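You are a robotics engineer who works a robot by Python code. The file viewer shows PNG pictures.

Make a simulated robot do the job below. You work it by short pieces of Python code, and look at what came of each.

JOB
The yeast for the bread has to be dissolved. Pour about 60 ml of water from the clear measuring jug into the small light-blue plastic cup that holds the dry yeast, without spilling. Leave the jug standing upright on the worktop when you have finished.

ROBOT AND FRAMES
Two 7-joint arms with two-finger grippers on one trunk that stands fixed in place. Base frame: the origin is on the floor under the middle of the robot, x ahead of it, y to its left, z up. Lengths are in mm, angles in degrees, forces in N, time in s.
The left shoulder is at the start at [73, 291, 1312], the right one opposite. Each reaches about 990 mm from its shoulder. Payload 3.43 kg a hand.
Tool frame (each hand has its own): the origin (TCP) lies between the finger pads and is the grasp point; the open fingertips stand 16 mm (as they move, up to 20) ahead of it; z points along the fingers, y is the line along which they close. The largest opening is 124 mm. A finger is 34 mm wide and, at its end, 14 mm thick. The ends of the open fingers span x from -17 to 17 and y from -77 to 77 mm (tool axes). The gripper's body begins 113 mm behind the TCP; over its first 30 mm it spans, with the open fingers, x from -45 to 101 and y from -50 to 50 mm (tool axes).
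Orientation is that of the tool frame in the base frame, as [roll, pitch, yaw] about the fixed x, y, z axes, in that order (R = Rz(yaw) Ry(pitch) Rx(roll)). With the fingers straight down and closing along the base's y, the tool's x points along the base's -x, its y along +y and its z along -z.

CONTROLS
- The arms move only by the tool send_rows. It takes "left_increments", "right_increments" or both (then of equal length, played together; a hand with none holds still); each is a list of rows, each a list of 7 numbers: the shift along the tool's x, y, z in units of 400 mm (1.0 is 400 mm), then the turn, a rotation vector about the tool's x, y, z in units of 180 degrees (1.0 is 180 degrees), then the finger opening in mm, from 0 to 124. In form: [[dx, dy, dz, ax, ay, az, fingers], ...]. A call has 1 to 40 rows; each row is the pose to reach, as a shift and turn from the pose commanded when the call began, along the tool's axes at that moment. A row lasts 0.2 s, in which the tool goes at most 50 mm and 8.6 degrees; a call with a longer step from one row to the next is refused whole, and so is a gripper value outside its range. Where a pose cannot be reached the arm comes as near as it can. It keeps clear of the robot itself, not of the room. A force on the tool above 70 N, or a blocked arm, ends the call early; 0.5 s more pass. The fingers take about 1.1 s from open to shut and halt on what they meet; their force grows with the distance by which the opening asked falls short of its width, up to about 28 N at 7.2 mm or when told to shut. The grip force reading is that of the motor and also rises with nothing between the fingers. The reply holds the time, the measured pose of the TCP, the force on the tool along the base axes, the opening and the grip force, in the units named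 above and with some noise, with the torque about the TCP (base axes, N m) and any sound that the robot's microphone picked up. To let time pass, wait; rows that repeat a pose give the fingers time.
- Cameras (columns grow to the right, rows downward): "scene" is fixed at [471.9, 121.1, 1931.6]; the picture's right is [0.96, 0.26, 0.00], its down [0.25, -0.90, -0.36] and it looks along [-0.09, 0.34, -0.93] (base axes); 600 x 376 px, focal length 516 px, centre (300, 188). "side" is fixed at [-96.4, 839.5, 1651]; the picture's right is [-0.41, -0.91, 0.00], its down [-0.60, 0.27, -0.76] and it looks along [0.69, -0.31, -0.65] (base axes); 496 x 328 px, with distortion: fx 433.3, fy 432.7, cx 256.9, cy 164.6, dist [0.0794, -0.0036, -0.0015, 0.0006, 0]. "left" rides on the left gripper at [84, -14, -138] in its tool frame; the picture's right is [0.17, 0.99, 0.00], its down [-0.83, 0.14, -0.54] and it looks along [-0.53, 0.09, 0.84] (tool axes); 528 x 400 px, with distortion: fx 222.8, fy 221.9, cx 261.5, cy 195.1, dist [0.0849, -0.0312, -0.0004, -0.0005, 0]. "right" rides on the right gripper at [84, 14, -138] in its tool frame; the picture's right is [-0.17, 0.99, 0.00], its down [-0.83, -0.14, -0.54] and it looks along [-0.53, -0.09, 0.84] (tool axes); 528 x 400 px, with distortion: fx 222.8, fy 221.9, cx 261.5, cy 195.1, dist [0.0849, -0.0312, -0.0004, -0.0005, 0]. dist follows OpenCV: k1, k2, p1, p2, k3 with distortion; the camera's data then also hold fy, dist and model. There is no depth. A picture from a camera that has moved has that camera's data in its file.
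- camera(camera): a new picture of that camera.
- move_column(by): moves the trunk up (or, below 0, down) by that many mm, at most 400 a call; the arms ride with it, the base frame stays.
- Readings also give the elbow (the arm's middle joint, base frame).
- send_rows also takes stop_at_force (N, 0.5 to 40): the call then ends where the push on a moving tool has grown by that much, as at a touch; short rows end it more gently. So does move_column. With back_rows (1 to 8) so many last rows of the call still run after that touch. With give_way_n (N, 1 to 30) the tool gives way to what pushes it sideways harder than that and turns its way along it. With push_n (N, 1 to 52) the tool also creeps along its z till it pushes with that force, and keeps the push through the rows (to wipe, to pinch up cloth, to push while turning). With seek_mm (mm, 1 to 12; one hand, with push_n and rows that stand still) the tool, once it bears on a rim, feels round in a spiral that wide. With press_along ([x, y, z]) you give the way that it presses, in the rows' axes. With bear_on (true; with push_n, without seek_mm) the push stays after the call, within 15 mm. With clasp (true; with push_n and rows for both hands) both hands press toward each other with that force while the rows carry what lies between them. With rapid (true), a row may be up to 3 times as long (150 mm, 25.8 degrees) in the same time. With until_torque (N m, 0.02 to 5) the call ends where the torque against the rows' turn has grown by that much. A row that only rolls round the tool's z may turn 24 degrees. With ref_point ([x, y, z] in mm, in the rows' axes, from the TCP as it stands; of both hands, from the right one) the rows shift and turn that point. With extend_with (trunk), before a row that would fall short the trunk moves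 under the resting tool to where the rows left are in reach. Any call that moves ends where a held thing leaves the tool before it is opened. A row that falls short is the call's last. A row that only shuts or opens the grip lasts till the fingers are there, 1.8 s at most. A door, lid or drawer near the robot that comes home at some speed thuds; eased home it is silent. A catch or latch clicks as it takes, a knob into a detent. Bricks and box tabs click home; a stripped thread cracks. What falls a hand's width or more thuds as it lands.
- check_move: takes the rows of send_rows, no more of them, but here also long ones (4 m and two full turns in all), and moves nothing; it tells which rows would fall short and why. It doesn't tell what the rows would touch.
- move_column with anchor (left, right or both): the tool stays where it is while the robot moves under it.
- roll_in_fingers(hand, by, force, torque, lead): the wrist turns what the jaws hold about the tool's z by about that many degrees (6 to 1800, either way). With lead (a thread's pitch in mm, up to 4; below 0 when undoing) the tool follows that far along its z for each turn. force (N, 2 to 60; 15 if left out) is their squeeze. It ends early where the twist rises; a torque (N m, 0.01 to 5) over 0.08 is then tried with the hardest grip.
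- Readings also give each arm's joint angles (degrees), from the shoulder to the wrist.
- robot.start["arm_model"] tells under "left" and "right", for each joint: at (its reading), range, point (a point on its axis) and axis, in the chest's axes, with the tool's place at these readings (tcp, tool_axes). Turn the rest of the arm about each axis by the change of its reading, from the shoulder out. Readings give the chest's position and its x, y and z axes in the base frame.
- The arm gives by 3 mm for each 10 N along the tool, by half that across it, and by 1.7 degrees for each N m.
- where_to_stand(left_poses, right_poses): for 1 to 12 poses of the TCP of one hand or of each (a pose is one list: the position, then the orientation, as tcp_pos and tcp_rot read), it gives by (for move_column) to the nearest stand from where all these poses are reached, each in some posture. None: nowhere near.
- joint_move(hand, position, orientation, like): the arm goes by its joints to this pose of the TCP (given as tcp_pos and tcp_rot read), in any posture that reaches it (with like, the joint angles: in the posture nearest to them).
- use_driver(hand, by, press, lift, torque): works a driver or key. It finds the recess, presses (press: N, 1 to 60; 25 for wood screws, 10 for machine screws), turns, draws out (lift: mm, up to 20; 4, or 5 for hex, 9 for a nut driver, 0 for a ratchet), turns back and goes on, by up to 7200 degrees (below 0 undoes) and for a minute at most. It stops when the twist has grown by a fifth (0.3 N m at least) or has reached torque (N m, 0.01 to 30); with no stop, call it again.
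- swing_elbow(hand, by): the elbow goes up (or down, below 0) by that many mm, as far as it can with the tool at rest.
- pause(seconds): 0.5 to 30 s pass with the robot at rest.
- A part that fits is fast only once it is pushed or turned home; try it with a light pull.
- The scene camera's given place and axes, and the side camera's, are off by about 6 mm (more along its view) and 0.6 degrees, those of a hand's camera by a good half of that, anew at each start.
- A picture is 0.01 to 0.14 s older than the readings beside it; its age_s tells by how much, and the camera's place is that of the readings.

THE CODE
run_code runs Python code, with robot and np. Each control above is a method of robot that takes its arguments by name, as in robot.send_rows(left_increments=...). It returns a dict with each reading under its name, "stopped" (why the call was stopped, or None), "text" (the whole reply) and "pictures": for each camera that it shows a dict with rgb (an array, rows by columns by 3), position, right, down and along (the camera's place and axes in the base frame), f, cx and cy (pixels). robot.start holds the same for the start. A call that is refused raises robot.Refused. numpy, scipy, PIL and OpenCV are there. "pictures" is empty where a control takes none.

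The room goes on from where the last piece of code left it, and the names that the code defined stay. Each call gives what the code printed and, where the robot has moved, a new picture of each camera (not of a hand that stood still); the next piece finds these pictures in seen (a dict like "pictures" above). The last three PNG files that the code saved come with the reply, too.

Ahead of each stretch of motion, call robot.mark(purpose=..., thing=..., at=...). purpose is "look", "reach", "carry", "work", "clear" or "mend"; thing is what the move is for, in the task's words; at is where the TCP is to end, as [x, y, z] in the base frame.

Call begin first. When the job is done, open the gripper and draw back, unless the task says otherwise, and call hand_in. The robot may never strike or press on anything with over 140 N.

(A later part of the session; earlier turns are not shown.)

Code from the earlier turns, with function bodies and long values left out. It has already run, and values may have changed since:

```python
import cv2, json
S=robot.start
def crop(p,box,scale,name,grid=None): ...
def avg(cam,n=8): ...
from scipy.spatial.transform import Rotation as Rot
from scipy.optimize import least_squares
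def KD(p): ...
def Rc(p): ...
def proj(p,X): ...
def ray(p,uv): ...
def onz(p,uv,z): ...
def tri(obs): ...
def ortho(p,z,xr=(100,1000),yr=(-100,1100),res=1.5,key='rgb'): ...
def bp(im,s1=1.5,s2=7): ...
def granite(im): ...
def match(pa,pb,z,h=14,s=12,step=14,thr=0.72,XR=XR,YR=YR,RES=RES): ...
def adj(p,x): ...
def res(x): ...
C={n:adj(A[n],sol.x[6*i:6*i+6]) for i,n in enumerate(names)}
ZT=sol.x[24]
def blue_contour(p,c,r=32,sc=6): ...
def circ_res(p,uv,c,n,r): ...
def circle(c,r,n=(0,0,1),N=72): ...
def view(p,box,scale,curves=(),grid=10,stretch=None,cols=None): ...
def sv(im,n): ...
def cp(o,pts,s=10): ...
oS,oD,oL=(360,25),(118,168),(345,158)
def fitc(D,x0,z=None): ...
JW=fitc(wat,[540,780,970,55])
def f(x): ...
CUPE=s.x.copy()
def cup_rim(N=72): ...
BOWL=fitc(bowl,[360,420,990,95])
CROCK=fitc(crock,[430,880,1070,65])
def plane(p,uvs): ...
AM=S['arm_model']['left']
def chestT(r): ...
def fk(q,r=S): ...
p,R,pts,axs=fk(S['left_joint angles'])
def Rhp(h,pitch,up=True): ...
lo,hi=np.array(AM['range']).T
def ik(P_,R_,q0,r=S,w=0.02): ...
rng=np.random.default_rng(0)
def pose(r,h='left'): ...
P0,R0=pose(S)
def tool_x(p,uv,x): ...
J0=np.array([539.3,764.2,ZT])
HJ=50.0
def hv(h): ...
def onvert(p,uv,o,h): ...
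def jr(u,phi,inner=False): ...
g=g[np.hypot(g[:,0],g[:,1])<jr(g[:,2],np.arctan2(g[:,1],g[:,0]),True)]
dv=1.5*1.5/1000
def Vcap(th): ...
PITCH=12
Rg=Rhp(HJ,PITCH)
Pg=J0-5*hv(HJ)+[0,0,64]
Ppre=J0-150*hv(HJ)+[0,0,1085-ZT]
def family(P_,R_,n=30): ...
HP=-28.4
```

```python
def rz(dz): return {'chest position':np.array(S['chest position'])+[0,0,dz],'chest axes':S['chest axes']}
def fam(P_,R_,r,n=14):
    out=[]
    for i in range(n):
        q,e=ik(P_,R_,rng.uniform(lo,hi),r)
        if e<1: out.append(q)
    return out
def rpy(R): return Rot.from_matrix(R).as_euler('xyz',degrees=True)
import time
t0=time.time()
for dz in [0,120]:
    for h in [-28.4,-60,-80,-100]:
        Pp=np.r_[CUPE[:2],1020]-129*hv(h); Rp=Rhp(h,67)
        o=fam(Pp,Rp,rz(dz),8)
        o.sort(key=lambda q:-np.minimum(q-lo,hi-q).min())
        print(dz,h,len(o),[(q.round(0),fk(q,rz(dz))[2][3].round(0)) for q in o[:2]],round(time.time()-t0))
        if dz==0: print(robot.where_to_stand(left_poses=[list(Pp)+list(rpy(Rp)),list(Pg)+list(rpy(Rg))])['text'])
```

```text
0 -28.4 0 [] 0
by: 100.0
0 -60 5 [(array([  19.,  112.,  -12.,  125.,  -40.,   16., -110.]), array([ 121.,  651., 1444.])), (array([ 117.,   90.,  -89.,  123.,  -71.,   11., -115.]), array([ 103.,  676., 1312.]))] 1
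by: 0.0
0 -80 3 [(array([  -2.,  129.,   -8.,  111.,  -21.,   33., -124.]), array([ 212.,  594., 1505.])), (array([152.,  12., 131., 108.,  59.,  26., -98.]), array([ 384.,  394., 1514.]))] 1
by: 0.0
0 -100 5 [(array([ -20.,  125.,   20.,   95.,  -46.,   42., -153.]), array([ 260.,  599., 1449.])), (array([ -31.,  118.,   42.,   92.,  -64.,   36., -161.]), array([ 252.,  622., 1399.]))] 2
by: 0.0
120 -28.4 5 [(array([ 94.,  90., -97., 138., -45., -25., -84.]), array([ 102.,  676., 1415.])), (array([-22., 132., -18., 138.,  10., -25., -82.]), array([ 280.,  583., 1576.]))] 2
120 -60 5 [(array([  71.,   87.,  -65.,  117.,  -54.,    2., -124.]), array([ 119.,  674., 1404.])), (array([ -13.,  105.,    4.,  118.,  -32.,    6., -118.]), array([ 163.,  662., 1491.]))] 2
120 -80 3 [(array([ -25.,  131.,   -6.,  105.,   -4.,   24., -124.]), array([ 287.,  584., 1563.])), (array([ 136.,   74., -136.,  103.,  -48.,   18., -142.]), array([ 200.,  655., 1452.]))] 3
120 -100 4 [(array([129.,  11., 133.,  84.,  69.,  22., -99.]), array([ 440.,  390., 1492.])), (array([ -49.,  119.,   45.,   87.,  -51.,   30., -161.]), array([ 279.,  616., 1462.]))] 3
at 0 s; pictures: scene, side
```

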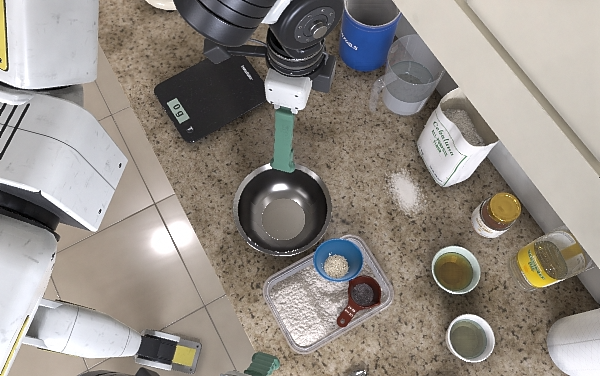

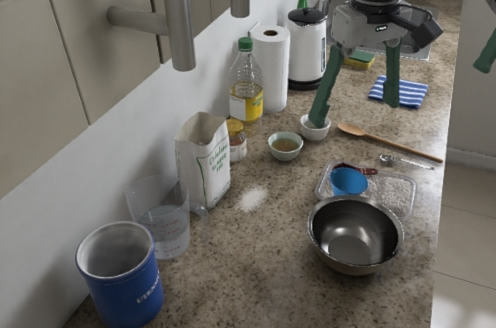

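```python
from scipy.interpolate import PchipInterpolator, CubicSpline
from scipy.spatial.transform import Slerp
def mkrows(poses,base,w):
    Pb,Rb=base; ws=np.broadcast_to(w,(len(poses),))
    return [list(np.r_[Rb.T@(P_-Pb)/400,Rot.from_matrix(Rb.T@R_).as_rotvec()/np.pi,wi]) for (P_,R_),wi in zip(poses,ws)]
def ease(n,a=0.25):
    t=(np.arange(n)+.5)/n; v=np.minimum(1,np.minimum(t,1-t)/a); v=np.sin(v*np.pi/2); return np.cumsum(v)/v.sum()
def track(poses,q,r,w=0.02):
    Q=[]
    for P_,R_ in poses:
        q,e=ik(P_,R_,q,r,w); Q.append(np.r_[q,e])
    return np.array(Q)
def show(Q,r,k=3):
    for q in list(Q[::k])+[Q[-1]]:
        p,R,pts,_=fk(q[:7],r); print(q.round(0),'tcp',p.round(0),'el',pts[3].round(0),'j5',pts[4].round(0))
def jb(back,z): return np.r_[J0[:2]-back*hv(HJ)[:2],z]
HP=-100
for dz in [0,120]:
    r=rz(dz); Ps=P0+[0,0,dz]
    sl=Slerp([0,1],Rot.from_matrix([R0,Rg])); print(np.degrees(Rot.from_matrix(Rg@R0.T).as_rotvec()))
    seg1=[(Ps+(jb(110,1060)-Ps)*s_,sl(s_).as_matrix()) for s_ in np.clip(ease(24),0,1)]
    seg2=[(jb(b,z),Rg) for b,z in [(95,1030),(75,1002),(55,986),(30,977),(5,972)]]
    seg3=[(jb(15,985),Rg),(jb(60,1000),Rg),(np.array([475,680,1010]),Rhp(30,15)),(np.array([470,640,1020]),Rhp(5,20)),(np.array([475,610,1030]),Rhp(-20,25)),(np.array([485,575,1030]),Rhp(-45,30)),(np.array([497,535,1035]),Rhp(-70,38)),(np.array([510,480,1040]),Rhp(HP,47)),(np.r_[CUPE[:2],1010]-129*hv(HP),Rhp(HP,67))]
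    Q=track(seg1+seg2+seg3,np.array(S['left_joint angles']),r)
    print('dz',dz); show(Q[:24],r,4); show(Q[24:],r,1)
    if dz==0: print(robot.check_move(left_increments=mkrows(seg1+seg2+seg3,(P0,R0),124))['text'])
```

```text
[  85.59   39.89 -105.77]
dz 0
[ 27. 135.  20. 121. -78.  47. 134.   0.] tcp [ 377.  457. 1275.] el [ 100.  554. 1592.] j5 [ 337.  412. 1575.]
[ 18. 142.  19. 122. -77.  39. 120.   0.] tcp [ 389.  488. 1245.] el [ 145.  519. 1614.] j5 [ 374.  384. 1539.]
[  6. 147.  20. 126. -79.  21. 107.   0.] tcp [ 408.  533. 1201.] el [ 214.  492. 1609.] j5 [ 403.  350. 1465.]
[ -7. 147.  19. 133. -84.  -4.  99.   7.] tcp [ 427.  582. 1157.] el [ 276.  492. 1571.] j5 [ 402.  342. 1375.]
[-18. 147.   9. 135. -84. -34.  90.  21.] tcp [ 448.  634. 1114.] el [ 322.  497. 1522.] j5 [ 389.  375. 1283.]
[-32. 147.  -3. 130. -84. -63.  82.  26.] tcp [ 470.  678. 1075.] el [ 363.  502. 1454.] j5 [ 373.  429. 1187.]
[-37. 147.  -6. 126. -84. -72.  80.  26.] tcp [ 476.  690. 1063.] el [ 372.  504. 1429.] j5 [ 366.  450. 1158.]
[-44. 147.  -4. 120. -84. -72.  82.  22.] tcp [ 485.  700. 1032.] el [ 385.  503. 1393.] j5 [ 376.  457. 1120.]
[-50. 147.  -2. 113. -84. -72.  83.  13.] tcp [ 495.  712. 1003.] el [ 393.  502. 1355.] j5 [ 386.  466. 1081.]
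[-55. 147.  -0. 107. -84. -72.  83.   3.] tcp [505. 723. 986.] el [ 396.  501. 1329.] j5 [ 395.  475. 1054.]
[-54. 147.  -3. 103. -68. -72.  69.   0.] tcp [520. 741. 977.] el [ 395.  502. 1337.] j5 [ 408.  498. 1060.]
[-52. 147.  -7. 100. -53. -70.  55.   0.] tcp [536. 760. 972.] el [ 392.  504. 1346.] j5 [ 418.  523. 1071.]
[-49. 145.  -6. 103. -57. -72.  56.   0.] tcp [530. 753. 985.] el [ 385.  512. 1358.] j5 [ 414.  516. 1083.]
[-52. 147.  -2. 110. -84. -72.  83.   5.] tcp [ 502.  720. 1000.] el [ 394.  502. 1346.] j5 [ 392.  472. 1071.]
[ -48.  139.   -9.  120.  -81. -101.   76.    0.] tcp [ 475.  680. 1010.] el [ 358.  546. 1360.] j5 [ 325.  505. 1088.]
[ -50.  147.  -20.  122.  -84. -115.   84.   35.] tcp [ 477.  634. 1016.] el [ 387.  510. 1357.] j5 [ 304.  516. 1093.]
[ -47.  147.  -14.  129.  -84. -115.   66.  117.] tcp [ 478.  577. 1019.] el [ 386.  507. 1374.] j5 [ 303.  473. 1112.]
[ -45.  147.   -8.  138.  -84. -115.   43.  188.] tcp [ 465.  510. 1017.] el [ 386.  504. 1382.] j5 [ 292.  429. 1133.]
[ -47.  147.   -2.  144.  -84. -115.   17.  247.] tcp [ 445.  457. 1009.] el [ 389.  502. 1376.] j5 [ 278.  398. 1145.]
[ -52.  147.    3.  144.  -84. -115.  -16.  304.] tcp [433. 424. 981.] el [ 396.  499. 1344.] j5 [ 271.  380. 1128.]
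[ -20.  128.   15.   96.  -39.   42. -150.    0.] tcp [ 510.  472. 1010.] el [ 267.  591. 1458.] j5 [ 497.  551. 1308.]
[ -20.  128.   15.   96.  -39.   42. -150.    0.] tcp [ 510.  472. 1010.] el [ 267.  591. 1458.] j5 [ 497.  551. 1308.]
left hand would fall short: row 13, 14, 15, 16, 17, 18, 19, 20, 21, 22, 23, 24, 25, 26, 27, 33, 34, 35, 36, 37, 38 (row 13: joint 2, 5 at its end (1 is at the shoulder); short by 15.0 mm and 8.0 degrees; another posture of the arm reaches the last pose; with extend_with the robot looks for a place from which the rows are in reach)
[  85.59   39.89 -105.77]
dz 120
[ 27. 135.  20. 121. -78.  47. 134.   0.] tcp [ 377.  457. 1395.] el [ 100.  555. 1712.] j5 [ 337.  412. 1694.]
[ 17. 141.  19. 123. -76.  37. 122.   0.] tcp [ 389.  488. 1348.] el [ 151.  527. 1727.] j5 [ 375.  387. 1644.]
[  1. 147.  18. 128. -75.  16. 112.   0.] tcp [ 408.  533. 1280.] el [ 237.  493. 1716.] j5 [ 407.  353. 1547.]
[-19. 147.  20. 131. -84. -10. 107.   3.] tcp [ 427.  580. 1211.] el [ 327.  491. 1641.] j5 [ 414.  339. 1427.]
[-35. 147.  11. 128. -84. -40.  97.  25.] tcp [ 449.  636. 1144.] el [ 374.  495. 1560.] j5 [ 403.  378. 1311.]
[-53. 147.   4. 116. -84. -66.  87.  33.] tcp [ 473.  682. 1079.] el [ 397.  499. 1460.] j5 [ 382.  433. 1191.]
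[-59. 147.   3. 110. -84. -72.  84.  33.] tcp [ 480.  694. 1059.] el [ 397.  499. 1426.] j5 [ 373.  453. 1154.]
[-66. 147.   6. 102. -84. -73.  84.  23.] tcp [ 487.  701. 1028.] el [ 395.  498. 1387.] j5 [ 379.  458. 1114.]
[-66. 127.  19. 101. -33. -89.  15.   0.] tcp [ 491.  707. 1002.] el [ 311.  592. 1392.] j5 [ 362.  522. 1129.]
[-66. 129.  12.  97.  -4. -86.  -6.   2.] tcp [504. 722. 987.] el [ 316.  588. 1391.] j5 [ 350.  553. 1118.]
[-66. 130.  11.  92.  -9. -80.  -0.   7.] tcp [519. 742. 981.] el [ 324.  581. 1390.] j5 [ 367.  564. 1117.]
[-66. 132.   9.  88. -12. -75.   4.  10.] tcp [535. 761. 979.] el [ 333.  573. 1390.] j5 [ 384.  576. 1117.]
[-66. 131.  11.  90. -11. -79.   1.   2.] tcp [530. 753. 986.] el [ 326.  580. 1390.] j5 [ 378.  570. 1118.]
[-64. 128.  12.  99. -13. -87.  -0.   0.] tcp [ 501.  718. 1000.] el [ 315.  590. 1400.] j5 [ 355.  544. 1130.]
[-66. 147.  -8. 106. -45. -95.  53.   6.] tcp [ 474.  678. 1013.] el [ 391.  505. 1387.] j5 [ 321.  511. 1119.]
[ -66.  147.  -12.  110.  -82. -115.   84.   37.] tcp [ 471.  628. 1045.] el [ 390.  507. 1388.] j5 [ 295.  520. 1128.]
[ -66.  147.   -7.  113.  -84. -115.   69.  108.] tcp [ 473.  588. 1033.] el [ 391.  504. 1387.] j5 [ 298.  487. 1127.]
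[ -64.  147.   -1.  122.  -84. -115.   46.  185.] tcp [ 460.  527. 1032.] el [ 395.  501. 1399.] j5 [ 290.  441. 1150.]
[ -61.  147.    2.  134.  -84. -115.   17.  244.] tcp [ 430.  464. 1043.] el [ 397.  500. 1414.] j5 [ 271.  401. 1188.]
[ -61.  147.    5.  144.  -84. -115.  -21.  294.] tcp [ 389.  412. 1052.] el [ 398.  498. 1415.] j5 [ 247.  373. 1219.]
[ -38.  130.   15.   90.  -23.   37. -147.    0.] tcp [ 510.  472. 1010.] el [ 314.  580. 1515.] j5 [ 499.  559. 1311.]
[ -38.  130.   15.   90.  -23.   37. -147.    0.] tcp [ 510.  472. 1010.] el [ 314.  580. 1515.] j5 [ 499.  559. 1311.]
at 0 s; pictures: scene, side
```

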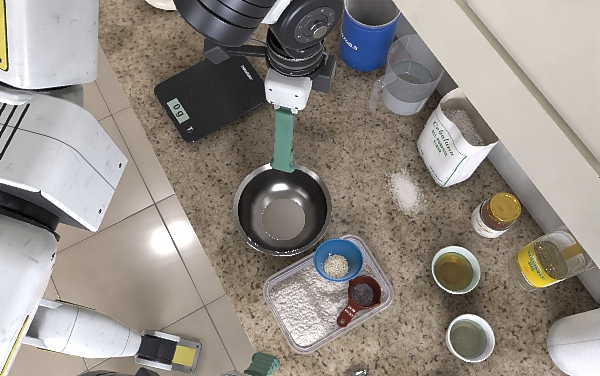

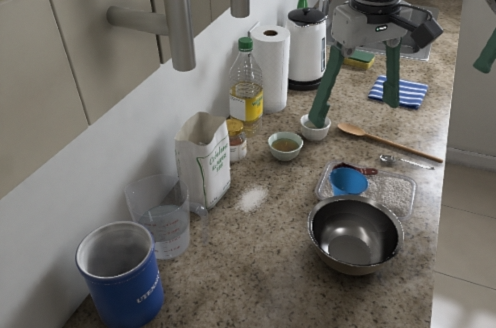

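```python
AX=np.array(AM['axis']); AX/=np.linalg.norm(AX,axis=1)[:,None]; PT=np.array(AM['point']); AT=np.array(AM['at'])
KS=np.array([[[0,-a[2],a[1]],[a[2],0,-a[0]],[-a[1],a[0],0]] for a in AX]); KS2=KS@KS
TCP0=np.array(AM['tcp']); TA=Rot.from_matrix(np.array(AM['tool_axes']).T).as_matrix(); I3=np.eye(3)
def fk(q,r=S):
    c,M=chestT(r); R=M; t=c; pts=np.empty((7,3)); axs=np.empty((7,3)); d=np.radians(np.asarray(q)[:7]-AT)
    for i in range(7):
        pts[i]=R@PT[i]+t; axs[i]=R@AX[i]
        R=R@(I3+np.sin(d[i])*KS[i]+(1-np.cos(d[i]))*KS2[i]); t=pts[i]-R@PT[i]
    return R@TCP0+t,R@TA,pts,axs
def rv(R): return cv2.Rodrigues(R)[0].ravel()
LW=200.
def jac(p,pts,axs): return np.vstack([np.cross(axs,p-pts).T,axs.T*LW])
def ik(P_,R_,q0,r=S,w=None,it=60):
    q=np.clip(np.array(q0[:7],float),lo,hi)
    for k in range(it):
        p,R,pts,axs=fk(q,r); e=np.r_[P_-p,rv(R_@R.T)*LW]
        if np.linalg.norm(e)<.1: break
        J=jac(p,pts,axs)
        for _ in range(3):
            dq=np.degrees(J.T@np.linalg.solve(J@J.T+25*np.eye(6),e))
            bad=((q<=lo)&(dq<0))|((q>=hi)&(dq>0))
            if not bad.any(): break
            J[:,bad]=0
        dq*=min(1,12/max(abs(dq).max(),1e-9)); q=np.clip(q+dq,lo,hi)
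    return q,np.linalg.norm(e)
def smin(q,r=S):
    p,R,pts,axs=fk(q,r); return np.linalg.svd(jac(p,pts,axs))[1][-1]
def curve(keys,n,s=None):
    K=np.array(keys,float); d=np.r_[0,np.cumsum(np.linalg.norm(np.diff(K,axis=0)*[1,1,1,3,3],axis=1))]; d/=d[-1]
    X=PchipInterpolator(d,K)(np.linspace(0,1,n) if s is None else s)
    return [(x[:3],Rhp(x[3],x[4])) for x in X]
def pourtcp(h,z=1010): return np.r_[CUPE[:2],z]-129*hv(h)
keysA=[[*jb(5,972),50,12],[*jb(15,985),50,12],[*jb(60,1000),48,12],[480,680,1010,30,15],[480,640,1020,5,20],[485,610,1030,-20,25],[492,575,1030,-45,30],[500,535,1035,-70,38],[510,480,1040,-100,47],[*pourtcp(-100),-100,67]]
path=curve(keysA,50)
for dz in [-150,0,120]:
    r=rz(dz); o=fam(*path[0],r,60); o.sort(key=lambda q:fk(q,r)[2][3][2]); last=None; print('dz',dz)
    for q in o:
        if last is not None and abs(q-last).max()<15: continue
        last=q; Q=track(path,q,r)
        print(q.round(0),fk(q,r)[2][3].round(0),'err',Q[:,7].max().round(0),'step',abs(np.diff(Q[:,:7],axis=0)).max().round(0),'smin',round(min(smin(x,r) for x in Q)),'end',Q[-1,:7].round(0))
```

```text
dz -150
[ 40.  11.  38. 117.  18. -55. 167.] [185. 382. 803.] err 274.0 step 69.0 smin 3 end [  43.  -10.   27.  135.    3. -115.   53.]
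[ 52.  -1.  51. 117.  11. -53. 151.] [261. 307. 825.] err 274.0 step 69.0 smin 3 end [  43.  -10.   27.  135.    3. -115.   53.]
[  26.   29.   25.  116.   27.  -58. -172.] [102. 491. 832.] err 0.0 step 26.0 smin 16 end [  -7.  127.   26.   92.  -66.   52. -159.]
[ 63.  -8.  62. 117.   5. -52. 141.] [314. 267. 861.] err 274.0 step 69.0 smin 3 end [  43.  -10.   27.  135.    3. -115.   53.]
[  14.   50.   15.  116.   32.  -62. -147.] [ 50. 593. 921.] err 22.0 step 24.0 smin 14 end [ -17.  121.   46.   88.  -82.   45. -166.]
[ 85. -15.  85. 117.  -6. -53. 121.] [399. 225. 967.] err 274.0 step 69.0 smin 3 end [  43.  -10.   27.  135.    3. -115.   53.]
[  -5.   73.   13.  116.   30.  -67. -116.] [  46.  662. 1056.] err 22.0 step 20.0 smin 13 end [ -17.  121.   46.   88.  -82.   45. -166.]
[107. -13. 107. 117. -16. -54. 102.] [ 448.  235. 1090.] err 274.0 step 53.0 smin 8 end [  43.  -10.   27.  135.    3. -115.   53.]
[ 148.   97. -147.  116.   25.  -69.  -99.] [  60.  675. 1122.] err 22.0 step 25.0 smin 12 end [ 163.   59. -134.   88.  -82.   45. -166.]
[-46.  84.  46. 116.  23. -69. -95.] [  64.  676. 1135.] err 22.0 step 27.0 smin 11 end [ -17.  121.   46.   88.  -82.   45. -166.]
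[ 130.   95. -130.  116.   23.  -69.  -94.] [  65.  677. 1138.] err 22.0 step 28.0 smin 11 end [ 163.   59. -134.   88.  -82.   45. -166.]
[-63.  85.  62. 116.  22. -69. -92.] [  68.  677. 1146.] err 22.0 step 27.0 smin 10 end [ -17.  121.   46.   88.  -82.   45. -166.]
[ 108.   95. -110.  116.   21.  -69.  -90.] [  69.  677. 1151.] err 22.0 step 44.0 smin 10 end [ 163.   59. -134.   88.  -82.   45. -166.]
[ 93.  95. -95. 116.  20. -70. -88.] [  72.  677. 1158.] err 0.0 step 11.0 smin 9 end [   0.  140.    0.   96.  -31.   60. -142.]
[ 58.  96. -62. 117.  18. -70. -82.] [  80.  677. 1177.] err 0.0 step 21.0 smin 8 end [   1.  147.  -11.   97.  -10.   61. -131.]
[ 25. 101. -33. 117.  11. -71. -68.] [ 101.  672. 1219.] err 0.0 step 32.0 smin 10 end [   1.  147.  -11.   97.   -9.   61. -131.]
[133.   1. 134. 116. -27. -58.  74.] [ 446.  321. 1253.] err 274.0 step 19.0 smin 9 end [  43.  -10.   27.  135.    3. -115.   53.]
[ -1. 121. -18. 117. -13. -70. -23.] [ 185.  627. 1314.] err 0.0 step 47.0 smin 9 end [   1.  147.  -11.   97.   -9.   61. -131.]
[146.  14. 147. 116. -31. -61.  56.] [ 407.  399. 1320.] err 274.0 step 22.0 smin 9 end [  43.  -10.   27.  135.    3. -115.   53.]
[ -8. 130. -17. 116. -22. -69.  -4.] [ 233.  592. 1341.] err 0.0 step 57.0 smin 9 end [   1.  147.  -11.   97.   -9.   61. -131.]
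[-16. 141. -19. 116. -29. -67.  17.] [ 291.  542. 1358.] err 0.0 step 64.0 smin 9 end [   1.  147.  -11.   97.   -9.   61. -131.]
dz 0
[ 35.   1.  46. 103.   7. -31. 172.] [152. 319. 934.] err 121.0 step 33.0 smin 11 end [ 128.   59. -113.   71.  -84.   40.  172.]
[  23.   16.   28.  103.   21.  -34. -172.] [ 83. 409. 943.] err 0.0 step 8.0 smin 54 end [ -24.  123.   26.   94.  -50.   40. -155.]
[  15.   37.    8.  102.   37.  -40. -152.] [  43.  524. 1004.] err 0.0 step 12.0 smin 50 end [ -31.  119.   39.   93.  -61.   36. -160.]
[ 75. -14.  98. 102. -27. -36. 134.] [ 357.  230. 1057.] err 121.0 step 28.0 smin 11 end [ 128.   59. -113.   71.  -84.   40.  172.]
[  14.   58.  -15.  100.   50.  -50. -132.] [  58.  613. 1098.] err 0.0 step 21.0 smin 21 end [ -31.  119.   39.   93.  -61.   36. -160.]
[ 91. -10. 118. 102. -38. -41. 120.] [ 415.  255. 1137.] err 121.0 step 28.0 smin 11 end [ 128.   59. -113.   71.  -84.   40.  172.]
[  39.   76.  -59.  100.   56.  -60. -111.] [ 115.  657. 1196.] err 0.0 step 6.0 smin 36 end [ -18.  147.  -14.   97.    7.   46. -128.]
[103.  -2. 135. 101. -47. -47. 107.] [ 443.  300. 1204.] err 121.0 step 28.0 smin 11 end [ 128.   59. -113.   71.  -84.   40.  172.]
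[  48.   77.  -71.  100.   56.  -62. -108.] [ 125.  660. 1209.] err 0.0 step 9.0 smin 35 end [ -17.  140.   -4.   97.  -11.   46. -136.]
[  69.   79.  -95.  100.   56.  -64. -102.] [ 142.  662. 1230.] err 28.0 step 22.0 smin 27 end [ 122.   67.  -98.   88.  -83.   25. -168.]
[  90.   78. -120.  100.   56.  -67.  -96.] [ 160.  662. 1250.] err 28.0 step 10.0 smin 30 end [ 122.   67.  -98.   88.  -83.   25. -168.]
[ 106.   76. -140.  100.   54.  -69.  -89.] [ 177.  660. 1268.] err 28.0 step 24.0 smin 26 end [ 122.   67.  -98.   88.  -83.   25. -168.]
[-66. 105.  30. 100.  52. -70. -85.] [ 187.  658. 1279.] err 4.0 step 21.0 smin 22 end [ -31.  119.   39.   93.  -61.   36. -160.]
[-52. 147.  -7. 100. -53. -70.  55.] [ 392.  505. 1346.] err 271.0 step 149.0 smin 16 end [ -36.  116.   48.   92.  -67.   34. -162.]
[-42. 121.  -2. 103.  18. -77. -35.] [ 267.  622. 1354.] err 271.0 step 149.0 smin 36 end [ -36.  116.   48.   92.  -67.   34. -162.]
[-45. 135.  -2. 102. -34. -76.  23.] [ 338.  566. 1366.] err 271.0 step 149.0 smin 34 end [ -36.  116.   48.   92.  -67.   34. -162.]
[-42. 127.  -3. 103.  -8. -77.  -7.] [ 299.  598. 1369.] err 271.0 step 149.0 smin 36 end [ -36.  116.   48.   92.  -67.   34. -162.]
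[-44. 132.  -2. 102. -26. -77.  14.] [ 325.  577. 1369.] err 271.0 step 149.0 smin 36 end [ -36.  116.   48.   92.  -67.   34. -162.]
dz 120
[ 35.  -2.  50.  86.   2. -12. 172.] [ 152.  306. 1054.] err 66.0 step 13.0 smin 21 end [ 91.  60. -73.  70. -84.  17. 172.]
[  26.    9.   31.   85.   17.  -14. -172.] [  97.  369. 1054.] err 0.0 step 24.0 smin 31 end [ 128.   61. -133.   87.  -51.   30. -162.]
[ 36.  -2.  51.  86.   1. -12. 171.] [ 155.  303. 1054.] err 66.0 step 13.0 smin 21 end [ 91.  60. -73.  70. -84.  17. 172.]
[  21.   18.   19.   84.   26.  -17. -161.] [  72.  420. 1067.] err 0.0 step 24.0 smin 29 end [ 128.   61. -133.   87.  -51.   30. -162.]
[ 44.  -7.  65.  86.  -9. -13. 160.] [ 201.  273. 1068.] err 66.0 step 13.0 smin 21 end [ 91.  60. -73.  70. -84.  17. 172.]
[  20.   20.   16.   84.   29.  -18. -158.] [  68.  433. 1072.] err 0.0 step 24.0 smin 28 end [ 128.   61. -133.   87.  -51.   30. -162.]
[ 55. -10.  82.  85. -21. -15. 148.] [ 259.  254. 1095.] err 66.0 step 13.0 smin 21 end [ 91.  60. -73.  70. -84.  17. 172.]
[  18.   36.   -6.   82.   42.  -27. -140.] [  61.  516. 1117.] err 0.0 step 6.0 smin 20 end [ -36.  141.   -4.   91.    3.   38. -133.]
[  24.   51.  -32.   81.   52.  -39. -123.] [  88.  581. 1177.] err 0.0 step 24.0 smin 28 end [ 128.   61. -133.   87.  -51.   30. -162.]
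[ 80.  -6. 122.  82. -43. -28. 120.] [ 372.  280. 1188.] err 66.0 step 13.0 smin 21 end [ 91.  60. -73.  70. -84.  17. 172.]
[  46.   64.  -75.   80.   57.  -54. -101.] [ 148.  622. 1247.] err 0.0 step 19.0 smin 41 end [ 128.   61. -133.   87.  -51.   30. -162.]
[ 93.   5. 147.  80. -54. -42. 100.] [ 412.  345. 1257.] err 66.0 step 13.0 smin 21 end [ 91.  60. -73.  70. -84.  17. 172.]
[ 52.  64. -84.  80.  57. -56. -98.] [ 159.  625. 1257.] err 0.0 step 17.0 smin 43 end [ 128.   61. -133.   87.  -51.   30. -162.]
[  87.   63. -134.   81.   49.  -70.  -70.] [ 229.  625. 1317.] err 4.0 step 11.0 smin 36 end [ 134.   58. -144.   88.  -43.   32. -158.]
at 0 s; pictures: none, as the robot has not moved
```

```python
NW=np.array([.705,.709,0]); TW=np.array([.709,-.705,0])
def onplane(p,uv,n,d):
    v=ray(p,uv); return p['position']+v*((d-p['position']@n)/(v@n))[:,None]
X=onplane(C['side'],[(113,15),(88,125),(162,62),(212,22)],NW,669); print(X,X@TW)
X=onplane(C['side'],[(183,66),(240,14)],NW,638); print(X,X@TW)
X=onplane(C['scene'],[(393,0),(599,266),(599,0)],NW,669); print(X,X@TW)
def sd_cyl(X,c,r,z1):
    a=np.hypot(X[:,0]-c[0],X[:,1]-c[1])-r; b=X[:,2]-z1
    return np.hypot(np.maximum(a,0),np.maximum(b,0))+np.minimum(np.maximum(a,b),0)
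def sd_box(X,n0,n1,t0,t1,z0,z1):
    Y=np.c_[X@NW,X@TW,X[:,2]]; d=np.maximum([n0,t0,z0]-Y,Y-[n1,t1,z1])
    return np.linalg.norm(np.maximum(d,0),axis=1)+np.minimum(d.max(1),0)
OBS={'top':lambda X:sd_box(X,372,1100,-2000,2000,0,ZT),'wall':lambda X:998-X@NW,
 'cab':lambda X:sd_box(X,665,1100,-2000,2000,1515,2500),'bag':lambda X:sd_box(X,872,970,-48,72,0,1108),
 'crock':lambda X:sd_cyl(X,CROCK,63,1073),'bowl':lambda X:sd_cyl(X,BOWL,96,986),'scale':lambda X:sd_box(X,430,660,-445,-270,0,932),
 'cup':lambda X:sd_cyl(X,CUPE,45,981),'jar':lambda X:sd_cyl(X,(265,950),40,1030)}
def hand_spheres(P_,R_,w=124):
    L=[]
    for sy in (-1,1):
        for t in np.linspace(0,1,7):
            for x in (-7,7): L.append([x,sy*(38+t*(w/2+6-38)),-104+t*112,10])
        L+= [[0,sy*28,-135,25],[0,sy*28,-150,25]]
    L+=[[84,-14,-145,27],[-30,0,-165,22],[0,0,-180,35],[0,0,-210,35]]
    L=np.array(L); return P_+L[:,:3]@R_.T,L[:,3]
def arm_spheres(q,r=S,w=124):
    p,R,pts,axs=fk(q,r); X,rad=hand_spheres(p,R,w)
    E=[pts[5]+axs[5]*15,pts[5]-axs[5]*15,pts[4]+axs[4]*20,pts[4]+axs[4]*55]; er=[42,42,48,48]
    for t in np.linspace(0,1,6): E.append(pts[3]*(1-t)+t*(pts[4]+axs[4]*15)); er.append(60-12*t)
    for t in (.3,.6): E.append(pts[3]*(1-t)+t*pts[1]); er.append(58)
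    return np.vstack([X,E]),np.r_[rad,er]
def clear(Qs,r=S,extra={},w=124):
    out={}
    for q in Qs:
        X,rad=arm_spheres(q,r,w)
        for k,f_ in {**OBS,**extra}.items(): out[k]=min(out.get(k,1e9),round((f_(X)-rad).min()))
    return out
JUGOBS={'jug':lambda X:sd_cyl(X,J0,60,1053),'handle':lambda X:sd_cyl(X,J0-90*hv(HJ),15,1052)}
q0=np.array(S['left_joint angles'])
for back,z,h,pt in [(110,1030,50,12),(130,1050,45,15),(140,1090,35,18),(150,1100,20,20)]:
    print('---',back,z,h,pt)
    app=curve([[*jb(back,z),h,pt],[*jb(75,1000),50,12],[*jb(40,980),50,12],[*jb(5,972),50,12]],20)
    o=fam(*app[0],S,80); o.sort(key=lambda q:(q[5]<-72,q[4])); last=None
    for q in o:
        if last is not None and abs(q-last).max()<20: continue
        last=q; Q=track(app+path,q,S)
        if Q[:,7].max()>5: continue
        L=[q0+(q-q0)*t for t in np.linspace(0,1,21)]; TP=np.array([fk(x)[0] for x in L]); d=TP[-1]-TP[0]; d/=np.linalg.norm(d)
        dev=np.linalg.norm(np.cross(TP-TP[0],d),axis=1).max(); c=clear(L,S,JUGOBS); c2=clear(Q)
        print(q.round(0),'el',fk(q)[2][3].round(0),'grasp',Q[19,:7].round(0),'step',abs(np.diff(Q[:,:7],axis=0)).max().round(0),'dev',round(dev),min(c.items(),key=lambda a:a[1]),min(c2.items(),key=lambda a:a[1]),c2['cab'])
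```

```text
[[ 128.49  815.81 1564.73]
 [ 102.23  841.93 1521.95]
 [ 154.06  790.39 1522.36]
 [ 205.69  739.06 1520.34]] [-484.05 -521.07 -447.99 -375.2 ]
[[ 113.22  787.28 1538.69]
 [ 170.21  730.61 1537.86]] [-474.76 -394.4 ]
[[ 470.23  476.01 1521.67]
 [ 681.77  265.65 1520.14]
 [ 585.91  360.97 1686.76]] [ -2.2  296.09 160.93]
--- 110 1030 50 12
[   7.   40.   -1.  125.   65.  -49. -172.] el [   4.  538. 1022.] grasp [  13.   45.    0.  101.   42.  -43. -145.] step 14.0 dev 261 ('bowl', 11) ('bowl', -22) 63
--- 130 1050 45 15
[   6.   22.   21.  132.   34.  -53. -172.] el [-23. 447. 971.] grasp [  16.   31.   12.  102.   34.  -38. -157.] step 7.0 dev 241 ('cab', 23) ('bowl', -25) 63
[  -1.   43.    6.  132.   56.  -55. -165.] el [ -28.  557. 1049.] grasp [  14.   43.    2.  101.   41.  -43. -147.] step 11.0 dev 254 ('handle', 22) ('bowl', -23) 63
[  -2.   62.   -9.  131.   77.  -58. -160.] el [  13.  628. 1132.] grasp [  14.   57.  -14.  100.   49.  -49. -133.] step 21.0 dev 261 ('handle', 21) ('bowl', -16) 63
--- 140 1090 35 18
[  38.    3.   72.  137.  -76.  -58. -131.] el [160. 342. 939.] grasp [  17.   29.   15.  102.   32.  -38. -159.] step 30.0 dev 173 ('top', -25) ('top', -25) 63
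[   8.   21.   49.  137.  -35.  -57. -126.] el [-18. 451. 971.] grasp [  17.   29.   15.  102.   32.  -38. -159.] step 18.0 dev 186 ('top', 25) ('bowl', -25) 63
[  -6.   34.   41.  137.  -14.  -56. -123.] el [ -73.  523. 1039.] grasp [  17.   29.   15.  102.   32.  -38. -159.] step 14.0 dev 206 ('cab', 26) ('bowl', -25) 63
[ -30.   55.   36.  137.   17.  -56. -118.] el [ -82.  619. 1178.] grasp [  14.   41.    3.  101.   40.  -42. -148.] step 11.0 dev 243 ('cab', 26) ('bowl', -23) 63
[ -62.   71.   48.  137.   41.  -57. -115.] el [ -28.  663. 1287.] grasp [  15.   60.  -18.  100.   51.  -51. -130.] step 38.0 dev 286 ('handle', 17) ('bowl', -15) 11
[  45.  103.  -77.  137.   63.  -58. -112.] el [  60.  673. 1369.] grasp [  17.   64.  -24.  100.   52.  -53. -126.] step 102.0 dev 164 ('cab', 22) ('bowl', -12) 11
[  16.  107.  -56.  137.   73.  -58. -111.] el [ 105.  667. 1393.] grasp [  16.   63.  -22.  100.   52.  -52. -127.] step 94.0 dev 203 ('cab', 24) ('bowl', -13) 11
--- 150 1100 20 20
[  23.   21.   70.  134.  -84.  -38. -109.] el [ 62. 460. 964.] grasp [  17.   28.   16.  102.   31.  -37. -160.] step 28.0 dev 123 ('top', -3) ('bowl', -25) 63
[   5.   28.   63.  134.  -62.  -36. -107.] el [ -29.  499. 1002.] grasp [  17.   28.   16.  102.   31.  -37. -160.] step 28.0 dev 144 ('cab', 26) ('bowl', -25) 63
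[ -25.   43.   57.  135.  -27.  -34. -103.] el [-119.  575. 1133.] grasp [  17.   28.   16.  102.   31.  -37. -160.] step 12.0 dev 194 ('cab', 26) ('bowl', -25) 63
[-63.  58.  63. 135.   7. -34. -99.] el [-107.  633. 1294.] grasp [  14.   59.  -16.  100.   50.  -50. -131.] step 21.0 dev 253 ('handle', 16) ('bowl', -15) 63
[  80.  116. -100.  135.   29.  -34.  -97.] el [ -43.  651. 1390.] grasp [  19.   67.  -29.  100.   53.  -54. -123.] step 85.0 dev 61 ('cab', 18) ('bowl', -11) 11
[ 28. 118. -72. 134.  58. -36. -94.] el [  78.  645. 1465.] grasp [  19.   67.  -29.  100.   53.  -54. -123.] step 36.0 dev 146 ('cab', 23) ('bowl', -11) 11
[  2. 124. -62. 134.  76. -37. -92.] el [ 164.  627. 1479.] grasp [  19.   67.  -29.  100.   53.  -54. -123.] step 19.0 dev 190 ('handle', 18) ('bowl', -11) 11
at 0 s; pictures: none, as the robot has not moved
```

```python
p,R,pts,axs=fk(q0)
im=view(C['scene'],(150,0,370,130),5)
def dot(im,p,X,box,s,txt,r=None,col=(255,255,0)):
    uv=(proj(p,np.array(X))-box[:2]+.5)*s; c=(int(uv[0]),int(uv[1])); cv2.circle(im,c,3,col,-1); cv2.putText(im,txt,c,0,.5,col,1)
    if r: cv2.circle(im,c,int(r*p['f']/((X-p['position'])@p['along'])*s),col,1)
im=np.ascontiguousarray(np.vstack([np.zeros((500,im.shape[1],3),np.uint8),im])); box=np.array([150,-100])
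dot(im,C['scene'],pts[4],box,5,'j5',42); dot(im,C['scene'],pts[4]+axs[4]*40,box,5,'j5+40',col=(0,255,0)); dot(im,C['scene'],pts[4]-axs[4]*40,box,5,'j5-40',col=(0,255,255))
dot(im,C['scene'],pts[5],box,5,'j6',35);dot(im,C['scene'],pts[5]-axs[5]*35,box,5,'j6-35',col=(0,255,0)); dot(im,C['scene'],pts[6],box,5,'j7',33)
for k in (0,15,30):
    for X in circle(pts[4]+axs[4]*k,38,axs[4],40): 
        uv=(proj(C['scene'],X)-box+.5)*5; cv2.circle(im,(int(uv[0]),int(uv[1])),1,(255,100,100),-1)
sv(im,'a.png')
```

```text
at 0 s; pictures: a.png
```

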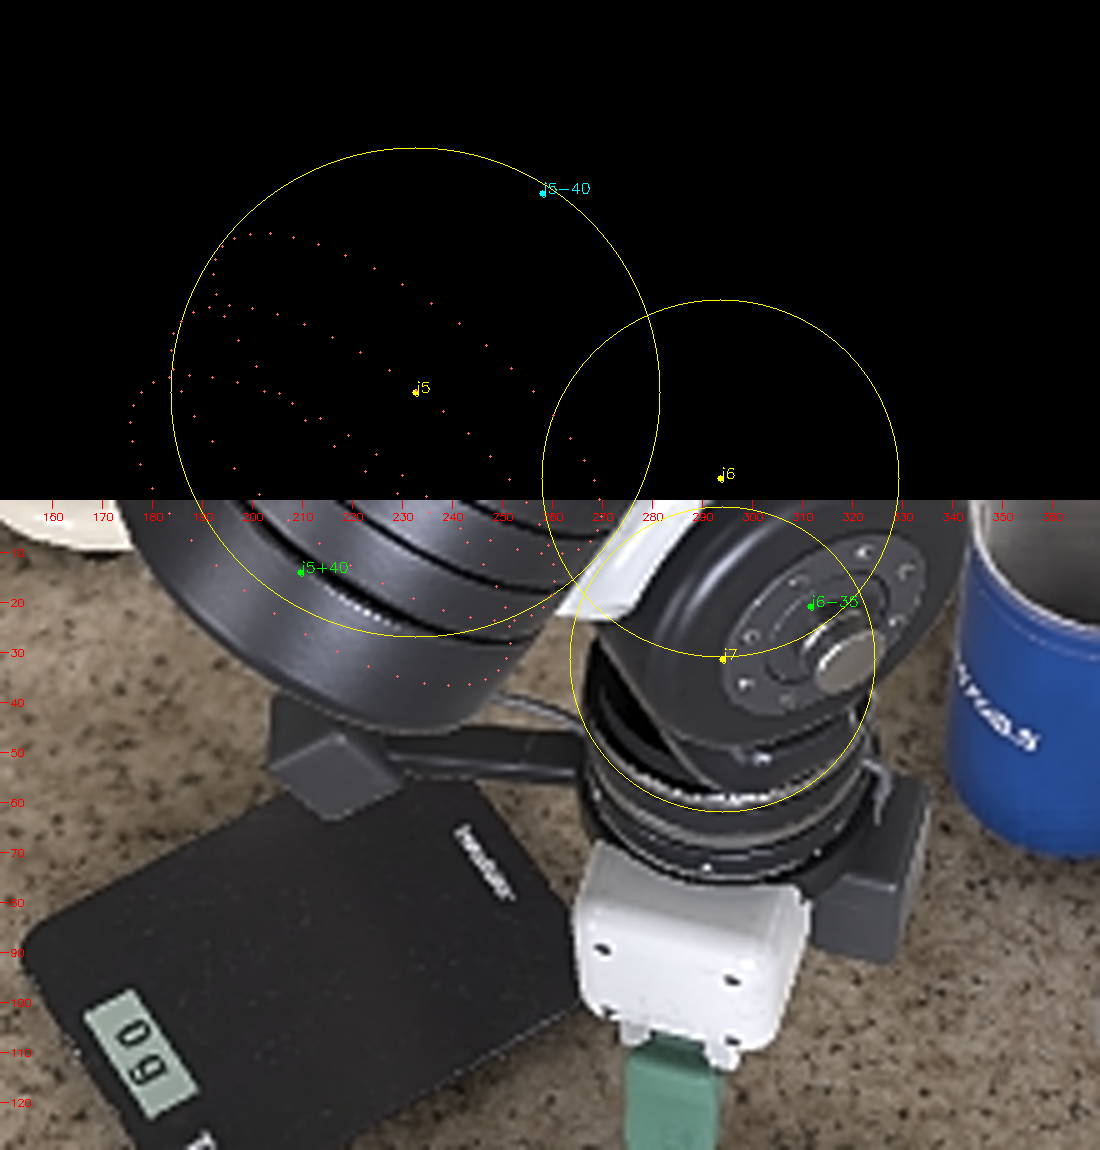

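```python
def arm_spheres(q,r=S,w=124):
    p,R,pts,axs=fk(q,r); X,rad=hand_spheres(p,R,w)
    E=[pts[5]+axs[5]*15,pts[5]-axs[5]*15,pts[4]+axs[4]*17,pts[4]-axs[4]*17]; er=[41,41,47,47]
    for t in np.linspace(0,1,6): E.append(pts[3]*(1-t)+t*pts[4]); er.append(60-14*t)
    for t in (.3,.6): E.append(pts[3]*(1-t)+t*pts[1]); er.append(58)
    return np.vstack([X,E]),np.r_[rad,er]
OBS['knobs']=lambda X:sd_box(X,628,670,-490,-385,1530,1750)
PITCH=18; Rg=Rhp(HJ,PITCH); Pg=J0+[0,0,62]-7*Rg[:,2]; print(Pg)
keysA=[[*Pg,50,18],[*jb(17,990),50,18],[*jb(55,1005),45,18],[482,690,1012,25,20],[480,650,1020,0,24],[485,615,1030,-25,29],[492,575,1030,-50,35],[502,535,1035,-75,43],[510,480,1040,-100,53],[*pourtcp(-100),-100,73]]
path=curve(keysA,50)
o=fam(Pg,Rg,S,80); o.sort(key=lambda q:fk(q)[2][3][2]); last=None
for q in o:
    if last is not None and abs(q-last).max()<15: continue
    last=q; Q=track(path,q,S); c=clear(Q)
    print(q.round(0),fk(q)[2][3].round(0),'err',Q[:,7].max().round(0),'step',abs(np.diff(Q[:,:7],axis=0)).max().round(0),'end',Q[-1,:7].round(0),c['bowl'],c['cab'])
def approach(x,dz,n=40):
    # x: mid key (pos, heading, pitch), late key (back,z,heading,pitch)
    K=[[*(P0+[0,0,dz]),180,90],list(x[:5]),[*jb(x[5],x[6]),x[7],x[8]],[*jb(45,988),50,21],[*Pg,50,18]]
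    return curve(K,n)
res_=[]; t0=time.time()
while time.time()-t0<40:
    dz=rng.choice([0,120])
    x=np.r_[rng.uniform([380,480,1100,-10,45],[520,680,1260,110,88]),rng.uniform([85,1020,30,20],[125,1090,55,45])]
    Q=track(approach(x,dz),q0,rz(dz))
    if Q[:,7].max()>3: continue
    st=abs(np.diff(Q[:,:7],axis=0)).max()
    res_.append((st,dz,x,Q))
res_.sort(key=lambda a:a[0]); print(len(res_))
for dzz in (0,120):
  for st,dz,x,Q in [a for a in res_ if a[1]==dzz and a[3][-1,6]<-70][:8]:
    c=clear(Q,rz(dz)); print(round(st),dz,x.round(0),Q[-1,:7].round(0),c['bowl'],c['cab'],c['bag'])
```

```text
[535.02 759.1  971.62]
[ 35.   3.  43. 105.  10. -41. 172.] [153. 335. 936.] err 124.0 step 59.0 end [ 129.   58. -115.   73.  -84.   36.  172.] -51 102
[  24.   17.   28.  105.   20.  -43. -172.] [ 90. 416. 946.] err 0.0 step 9.0 end [ -18.  130.   14.   99.  -39.   36. -147.] -21 16
[ 43.  -4.  54. 105.   4. -40. 162.] [204. 290. 948.] err 124.0 step 59.0 end [ 129.   58. -115.   73.  -84.   36.  172.] -48 102
[  23.   18.   27.  105.   21.  -44. -170.] [ 84. 426. 949.] err 0.0 step 9.0 end [ -18.  130.   14.   99.  -39.   36. -147.] -18 16
[ 50.  -8.  62. 105.  -1. -40. 155.] [239. 266. 964.] err 124.0 step 59.0 end [ 129.   58. -115.   73.  -84.   36.  172.] -53 102
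[  20.   25.   21.  105.   25.  -45. -162.] [ 63. 467. 967.] err 0.0 step 9.0 end [ -23.  123.   28.   98.  -53.   33. -153.] -6 35
[ 58. -12.  72. 105.  -6. -40. 146.] [282. 244. 991.] err 124.0 step 59.0 end [ 129.   58. -115.   73.  -84.   36.  172.] -40 102
[  12.   49.    2.  104.   34.  -52. -137.] [  40.  581. 1058.] err 0.0 step 12.0 end [ -32.  118.   44.   96.  -65.   29. -157.] 9 65
[ 80. -14.  98. 105. -19. -43. 126.] [ 378.  229. 1084.] err 124.0 step 59.0 end [ 129.   58. -115.   73.  -84.   36.  172.] -40 102
[  11.   62.  -10.  104.   37.  -57. -121.] [  54.  630. 1126.] err 0.0 step 15.0 end [ -32.  118.   44.   96.  -65.   29. -157.] 9 65
[ 95. -10. 116. 104. -26. -46. 111.] [ 424.  251. 1158.] err 124.0 step 59.0 end [ 129.   58. -115.   73.  -84.   36.  172.] -40 102
[  14.   71.  -20.  104.   38.  -60. -111.] [  72.  650. 1169.] err 0.0 step 13.0 end [ -16.  147.  -10.  101.   -4.   40. -131.] 9 5
[ 98.  -9. 120. 104. -28. -47. 107.] [ 434.  260. 1179.] err 124.0 step 59.0 end [ 129.   58. -115.   73.  -84.   36.  172.] -40 102
[ 34.  81. -49. 104.  36. -63. -95.] [ 104.  667. 1228.] err 0.0 step 12.0 end [ -16.  147.  -10.  101.   -4.   40. -131.] 9 5
[109.  -2. 133. 104. -33. -51.  94.] [ 452.  302. 1242.] err 245.0 step 49.0 end [  32.   -8.   25.  125.    6. -115.   48.] -60 147
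[ 49.  83. -68. 104.  34. -64. -90.] [ 115.  669. 1243.] err 0.0 step 7.0 end [ -16.  145.   -8.  101.   -8.   40. -133.] 9 7
[ 66.  83. -86. 104.  33. -65. -87.] [ 122.  670. 1255.] err 19.0 step 23.0 end [ 126.   66. -101.   93.  -82.   20. -163.] 9 124
[111.   0. 136. 104. -34. -51.  91.] [ 454.  314. 1257.] err 245.0 step 49.0 end [  32.   -8.   25.  125.    6. -115.   48.] -60 147
[ 77.  84. -98. 104.  33. -65. -85.] [ 127.  670. 1261.] err 19.0 step 17.0 end [ 126.   66. -101.   93.  -82.   20. -163.] 9 124
[  98.   83. -120.  104.   31.  -66.  -80.] [ 136.  670. 1273.] err 19.0 step 9.0 end [ 126.   66. -101.   93.  -82.   20. -163.] 9 124
[-66.  98.  42. 104.  29. -67. -76.] [ 146.  669. 1285.] err 0.0 step 19.0 end [ -32.  118.   44.   96.  -65.   29. -157.] 9 65
[ 114.   82. -138.  104.   29.  -67.  -76.] [ 146.  669. 1285.] err 0.0 step 19.0 end [ 148.   62. -136.   96.  -65.   29. -157.] 9 65
[-59.  99.  34. 104.  28. -67. -73.] [ 151.  669. 1291.] err 0.0 step 19.0 end [ -32.  118.   44.   96.  -65.   29. -157.] 9 65
[ 122.   81. -147.  104.   28.  -67.  -73.] [ 152.  669. 1292.] err 0.0 step 19.0 end [ 148.   62. -136.   96.  -65.   29. -157.] 9 65
[119.   8. 146. 104. -37. -55.  79.] [ 452.  362. 1305.] err 245.0 step 49.0 end [  32.   -8.   25.  125.    6. -115.   48.] -60 147
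[-48. 101.  22. 104.  25. -68. -67.] [ 164.  666. 1305.] err 0.0 step 19.0 end [ -32.  118.   44.   96.  -65.   29. -157.] 9 65
[120.   9. 147. 104. -37. -55.  77.] [ 451.  366. 1309.] err 245.0 step 49.0 end [  32.   -8.   25.  125.    6. -115.   48.] -60 146
[-35. 118.  -2. 105.   2. -70. -28.] [ 244.  632. 1371.] err 0.0 step 35.0 end [ -16.  147.  -10.  101.   -4.   40. -131.] 9 5
[-45. 147. -13. 104. -33. -65.  38.] [ 383.  507. 1386.] err 0.0 step 45.0 end [ -16.  147.  -10.  101.   -4.   40. -131.] 9 5
[-36. 126.  -5. 105. -10. -70.  -8.] [ 285.  604. 1388.] err 0.0 step 45.0 end [ -16.  147.  -10.  101.   -4.   40. -131.] 9 5
[-43. 144. -12. 104. -31. -66.  31.] [ 370.  524. 1390.] err 0.0 step 45.0 end [ -16.  147.  -10.  101.   -4.   40. -131.] 9 5
[-37. 130.  -6. 105. -17. -70.   3.] [ 307.  587. 1393.] err 0.0 step 45.0 end [ -16.  147.  -10.  101.   -4.   40. -131.] 9 5
1486
11 0 [ 435.  594. 1216.   60.   67.   94. 1067.   31.   33.] [ 47.  82. -65. 104.  34. -64. -91.] 38 -13 26
11 0 [ 450.  511. 1201.  100.   74.  114. 1042.   30.   38.] [ 39.  82. -56. 104.  35. -64. -93.] 39 -2 27
11 0 [ 454.  656. 1210.   76.   57.   87. 1042.   32.   32.] [ 37.  81. -53. 104.  35. -64. -94.] 38 -40 25
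11 0 [ 387.  647. 1219.   70.   80.  110. 1081.   31.   33.] [ 53.  83. -71. 104.  34. -65. -90.] 39 -39 25
11 0 [ 490.  568. 1233.   57.   78.  119. 1061.   31.   36.] [ 41.  82. -58. 104.  35. -64. -93.] 39 -39 27
11 0 [ 485.  570. 1206.   65.   66.   87. 1070.   34.   32.] [ 37.  81. -53. 104.  35. -64. -94.] 38 -26 27
11 0 [ 458.  612. 1168.   55.   63.  120. 1042.   33.   36.] [ 39.  81. -55. 104.  35. -64. -93.] 39 -26 26
12 0 [ 456.  663. 1165.   58.   65.  104. 1072.   34.   33.] [ 38.  81. -54. 104.  35. -64. -94.] 38 -53 25
11 120 [ 388.  601. 1192.   63.   73.  113. 1089.   31.   41.] [  37.   66.  -59.   85.   45.  -54. -100.] 38 -12 25
11 120 [ 413.  611. 1109.   25.   67.  118. 1021.   34.   39.] [ 38.  66. -61.  85.  45. -54. -99.] 39 1 26
11 120 [ 436.  586. 1135.   28.   64.  110. 1075.   34.   38.] [  36.   65.  -57.   85.   45.  -53. -101.] 38 11 26
12 120 [ 392.  505. 1248.   85.   78.  122. 1069.   32.   43.] [  34.   65.  -54.   85.   45.  -53. -103.] 38 19 26
12 120 [ 449.  485. 1185.   22.   67.  122. 1071.   33.   37.] [  36.   65.  -57.   85.   45.  -53. -101.] 38 10 27
12 120 [ 445.  672. 1217.   45.   65.  105. 1045.   32.   36.] [  33.   64.  -52.   85.   45.  -52. -104.] 38 -80 25
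13 120 [ 403.  669. 1209.   63.   52.  118. 1068.   32.   38.] [  35.   65.  -56.   85.   45.  -53. -102.] 38 -52 25
13 120 [ 428.  665. 1112.   35.   55.  117. 1063.   34.   43.] [  38.   66.  -60.   85.   45.  -54. -100.] 38 -31 24
at 0 s; pictures: none, as the robot has not moved
```

```python
cand=[]
for st,dz,x,Q in [a for a in res_ if a[1]==0 and a[3][-1,6]<-70 and a[0]<20]:
    c=clear(Q); 
    if c['cab']>=25: cand.append((st,x,Q,c))
print(len(cand))
for st,x,Q,c in cand[:8]:
    ap=approach(x,0,25)[1:]
    t=robot.check_move(left_increments=mkrows(ap+curve(keysA,17)[1:],(P0,R0),124))['text']
    print(round(st),x.round(0),Q[-1,:7].round(0),'margin',np.minimum(Q[:,:7]-lo,hi-Q[:,:7]).min(0).round(0),c['cab'],c['crock'],t)
show(cand[0][2],S,3)
```

```text
22
12 [ 408.  516. 1156.   56.   81.  113. 1048.   37.   35.] [ 39.  82. -56. 104.  35. -64. -93.] margin [86. 12. 91. 10.  6. 45. 37.] 32 11 left hand would fall short: row 30, 31, 32, 33, 34, 35, 36, 37, 38, 39, 40 (row 30: joint 1, 7 at its end (1 is at the shoulder); short by 4.0 mm and 73.0 degrees; another posture of the arm reaches the last pose; with extend_with the robot looks for a place from which the rows are in reach)
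13 [ 388.  572. 1174.   36.   62.   96. 1052.   36.   34.] [ 50.  83. -68. 104.  34. -64. -90.] margin [92.  7. 78.  4.  6. 46. 37.] 29 11 left hand would fall short: row 30, 31, 32, 33, 34, 35, 36, 37, 38, 39, 40 (row 30: joint 1, 7 at its end (1 is at the shoulder); short by 4.0 mm and 73.0 degrees; another posture of the arm reaches the last pose; with extend_with the robot looks for a place from which the rows are in reach)
13 [ 405.  550. 1116.   10.   66.  121. 1025.   38.   28.] [ 67.  83. -87. 104.  33. -65. -87.] margin [92. 11. 60.  6.  6. 45. 37.] 34 11 left hand would fall short: row 30, 31, 32, 33, 34, 35, 36, 37, 38, 39, 40 (row 30: joint 1, 7 at its end (1 is at the shoulder); short by 4.0 mm and 73.0 degrees; another posture of the arm reaches the last pose; with extend_with the robot looks for a place from which the rows are in reach)
14 [ 392.  552. 1104.   41.   69.  122. 1084.   43.   28.] [ 27.  79. -41. 104.  36. -63. -98.] margin [ 87.  12. 101.   3.   6.  44.  37.] 36 11 left hand would fall short: row 30, 31, 32, 33, 34, 35, 36, 37, 38, 39, 40 (row 30: joint 5, 7 at its end (1 is at the shoulder); short by 4.0 mm and 63.0 degrees; another posture of the arm reaches the last pose; with extend_with the robot looks for a place from which the rows are in reach)
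14 [ 404.  488. 1188.   11.   67.   98. 1075.   32.   30.] [ 69.  84. -89. 104.  33. -65. -86.] margin [93.  8. 58.  2.  6. 45. 37.] 35 11 left hand would fall short: row 30, 31, 32, 33, 34, 35, 36, 37, 38, 39, 40 (row 30: joint 1, 7 at its end (1 is at the shoulder); short by 4.0 mm and 73.0 degrees; another posture of the arm reaches the last pose; with extend_with the robot looks for a place from which the rows are in reach)
15 [ 398.  551. 1212.    2.   63.  119. 1027.   32.   25.] [  94.   83. -116.  104.   31.  -66.  -81.] margin [75.  7. 31.  6.  6. 45. 37.] 33 11 left hand would fall short: row 30, 31, 32, 33, 34, 35, 36, 37, 38, 39, 40 (row 30: joint 1, 7 at its end (1 is at the shoulder); short by 4.0 mm and 73.0 degrees; another posture of the arm reaches the last pose; with extend_with the robot looks for a place from which the rows are in reach)
16 [ 399.  556. 1106.   52.   64.  106. 1058.   42.   29.] [ 28.  79. -43. 104.  36. -63. -98.] margin [ 84.  12. 101.   3.   6.  45.  37.] 35 11 left hand would fall short: row 30, 31, 32, 33, 34, 35, 36, 37, 38, 39, 40 (row 30: joint 5, 7 at its end (1 is at the shoulder); short by 4.0 mm and 63.0 degrees; another posture of the arm reaches the last pose; with extend_with the robot looks for a place from which the rows are in reach)
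16 [ 420.  537. 1150.   65.   73.  113. 1065.   36.   30.] [ 44.  82. -62. 104.  35. -64. -92.] margin [83. 10. 85.  7.  6. 45. 37.] 28 11 left hand would fall short: row 30, 31, 32, 33, 34, 35, 36, 37, 38, 39, 40 (row 30: joint 1, 7 at its end (1 is at the shoulder); short by 4.0 mm and 73.0 degrees; another posture of the arm reaches the last pose; with extend_with the robot looks for a place from which the rows are in reach)
[ 27. 135.  20. 121. -78.  48. 135.   0.] tcp [ 376.  455. 1277.] el [  98.  556. 1591.] j5 [ 334.  413. 1576.]
[ 27. 135.  18. 122. -75.  46. 109.   0.] tcp [ 377.  457. 1262.] el [ 100.  558. 1589.] j5 [ 336.  417. 1563.]
[ 26. 135.  16. 123. -73.  44.  85.   0.] tcp [ 380.  462. 1246.] el [ 105.  558. 1588.] j5 [ 342.  421. 1548.]
[ 24. 135.  14. 124. -71.  41.  63.   0.] tcp [ 385.  471. 1228.] el [ 112.  559. 1587.] j5 [ 349.  425. 1532.]
[ 23. 134.  12. 125. -69.  37.  44.   0.] tcp [ 390.  481. 1208.] el [ 119.  561. 1583.] j5 [ 354.  431. 1515.]
[ 22. 133.  10. 126. -67.  31.  29.   0.] tcp [ 397.  494. 1188.] el [ 124.  567. 1577.] j5 [ 357.  440. 1497.]
[ 21. 132.   8. 127. -65.  26.  18.   0.] tcp [ 405.  509. 1167.] el [ 127.  575. 1567.] j5 [ 358.  451. 1477.]
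[ 20. 130.   5. 128. -64.  18.  10.   0.] tcp [ 413.  528. 1144.] el [ 129.  586. 1555.] j5 [ 356.  463. 1455.]
[ 22. 126.  -1. 131. -62.   1.   3.   0.] tcp [ 424.  565. 1120.] el [ 119.  604. 1532.] j5 [ 340.  479. 1422.]
[ 29. 118. -14. 134. -59. -22.  -7.   0.] tcp [ 439.  611. 1094.] el [  95.  635. 1485.] j5 [ 314.  510. 1371.]
[ 42. 112. -39. 132. -39. -44. -29.   0.] tcp [ 456.  656. 1065.] el [  62.  657. 1436.] j5 [ 283.  558. 1300.]
[ 44. 106. -56. 127.  -6. -56. -54.   0.] tcp [ 476.  691. 1034.] el [  65.  669. 1393.] j5 [ 263.  589. 1216.]
[ 39.  91. -56. 117.  20. -70. -77.   0.] tcp [501. 719. 997.] el [  94.  676. 1296.] j5 [ 285.  583. 1118.]
[ 39.  82. -56. 104.  35. -64. -93.   0.] tcp [535. 759. 972.] el [ 108.  668. 1234.] j5 [ 308.  600. 1055.]
[ 39.  82. -56. 104.  35. -64. -93.   0.] tcp [535. 759. 972.] el [ 108.  668. 1234.] j5 [ 308.  600. 1055.]
at 0 s; pictures: scene, side
```

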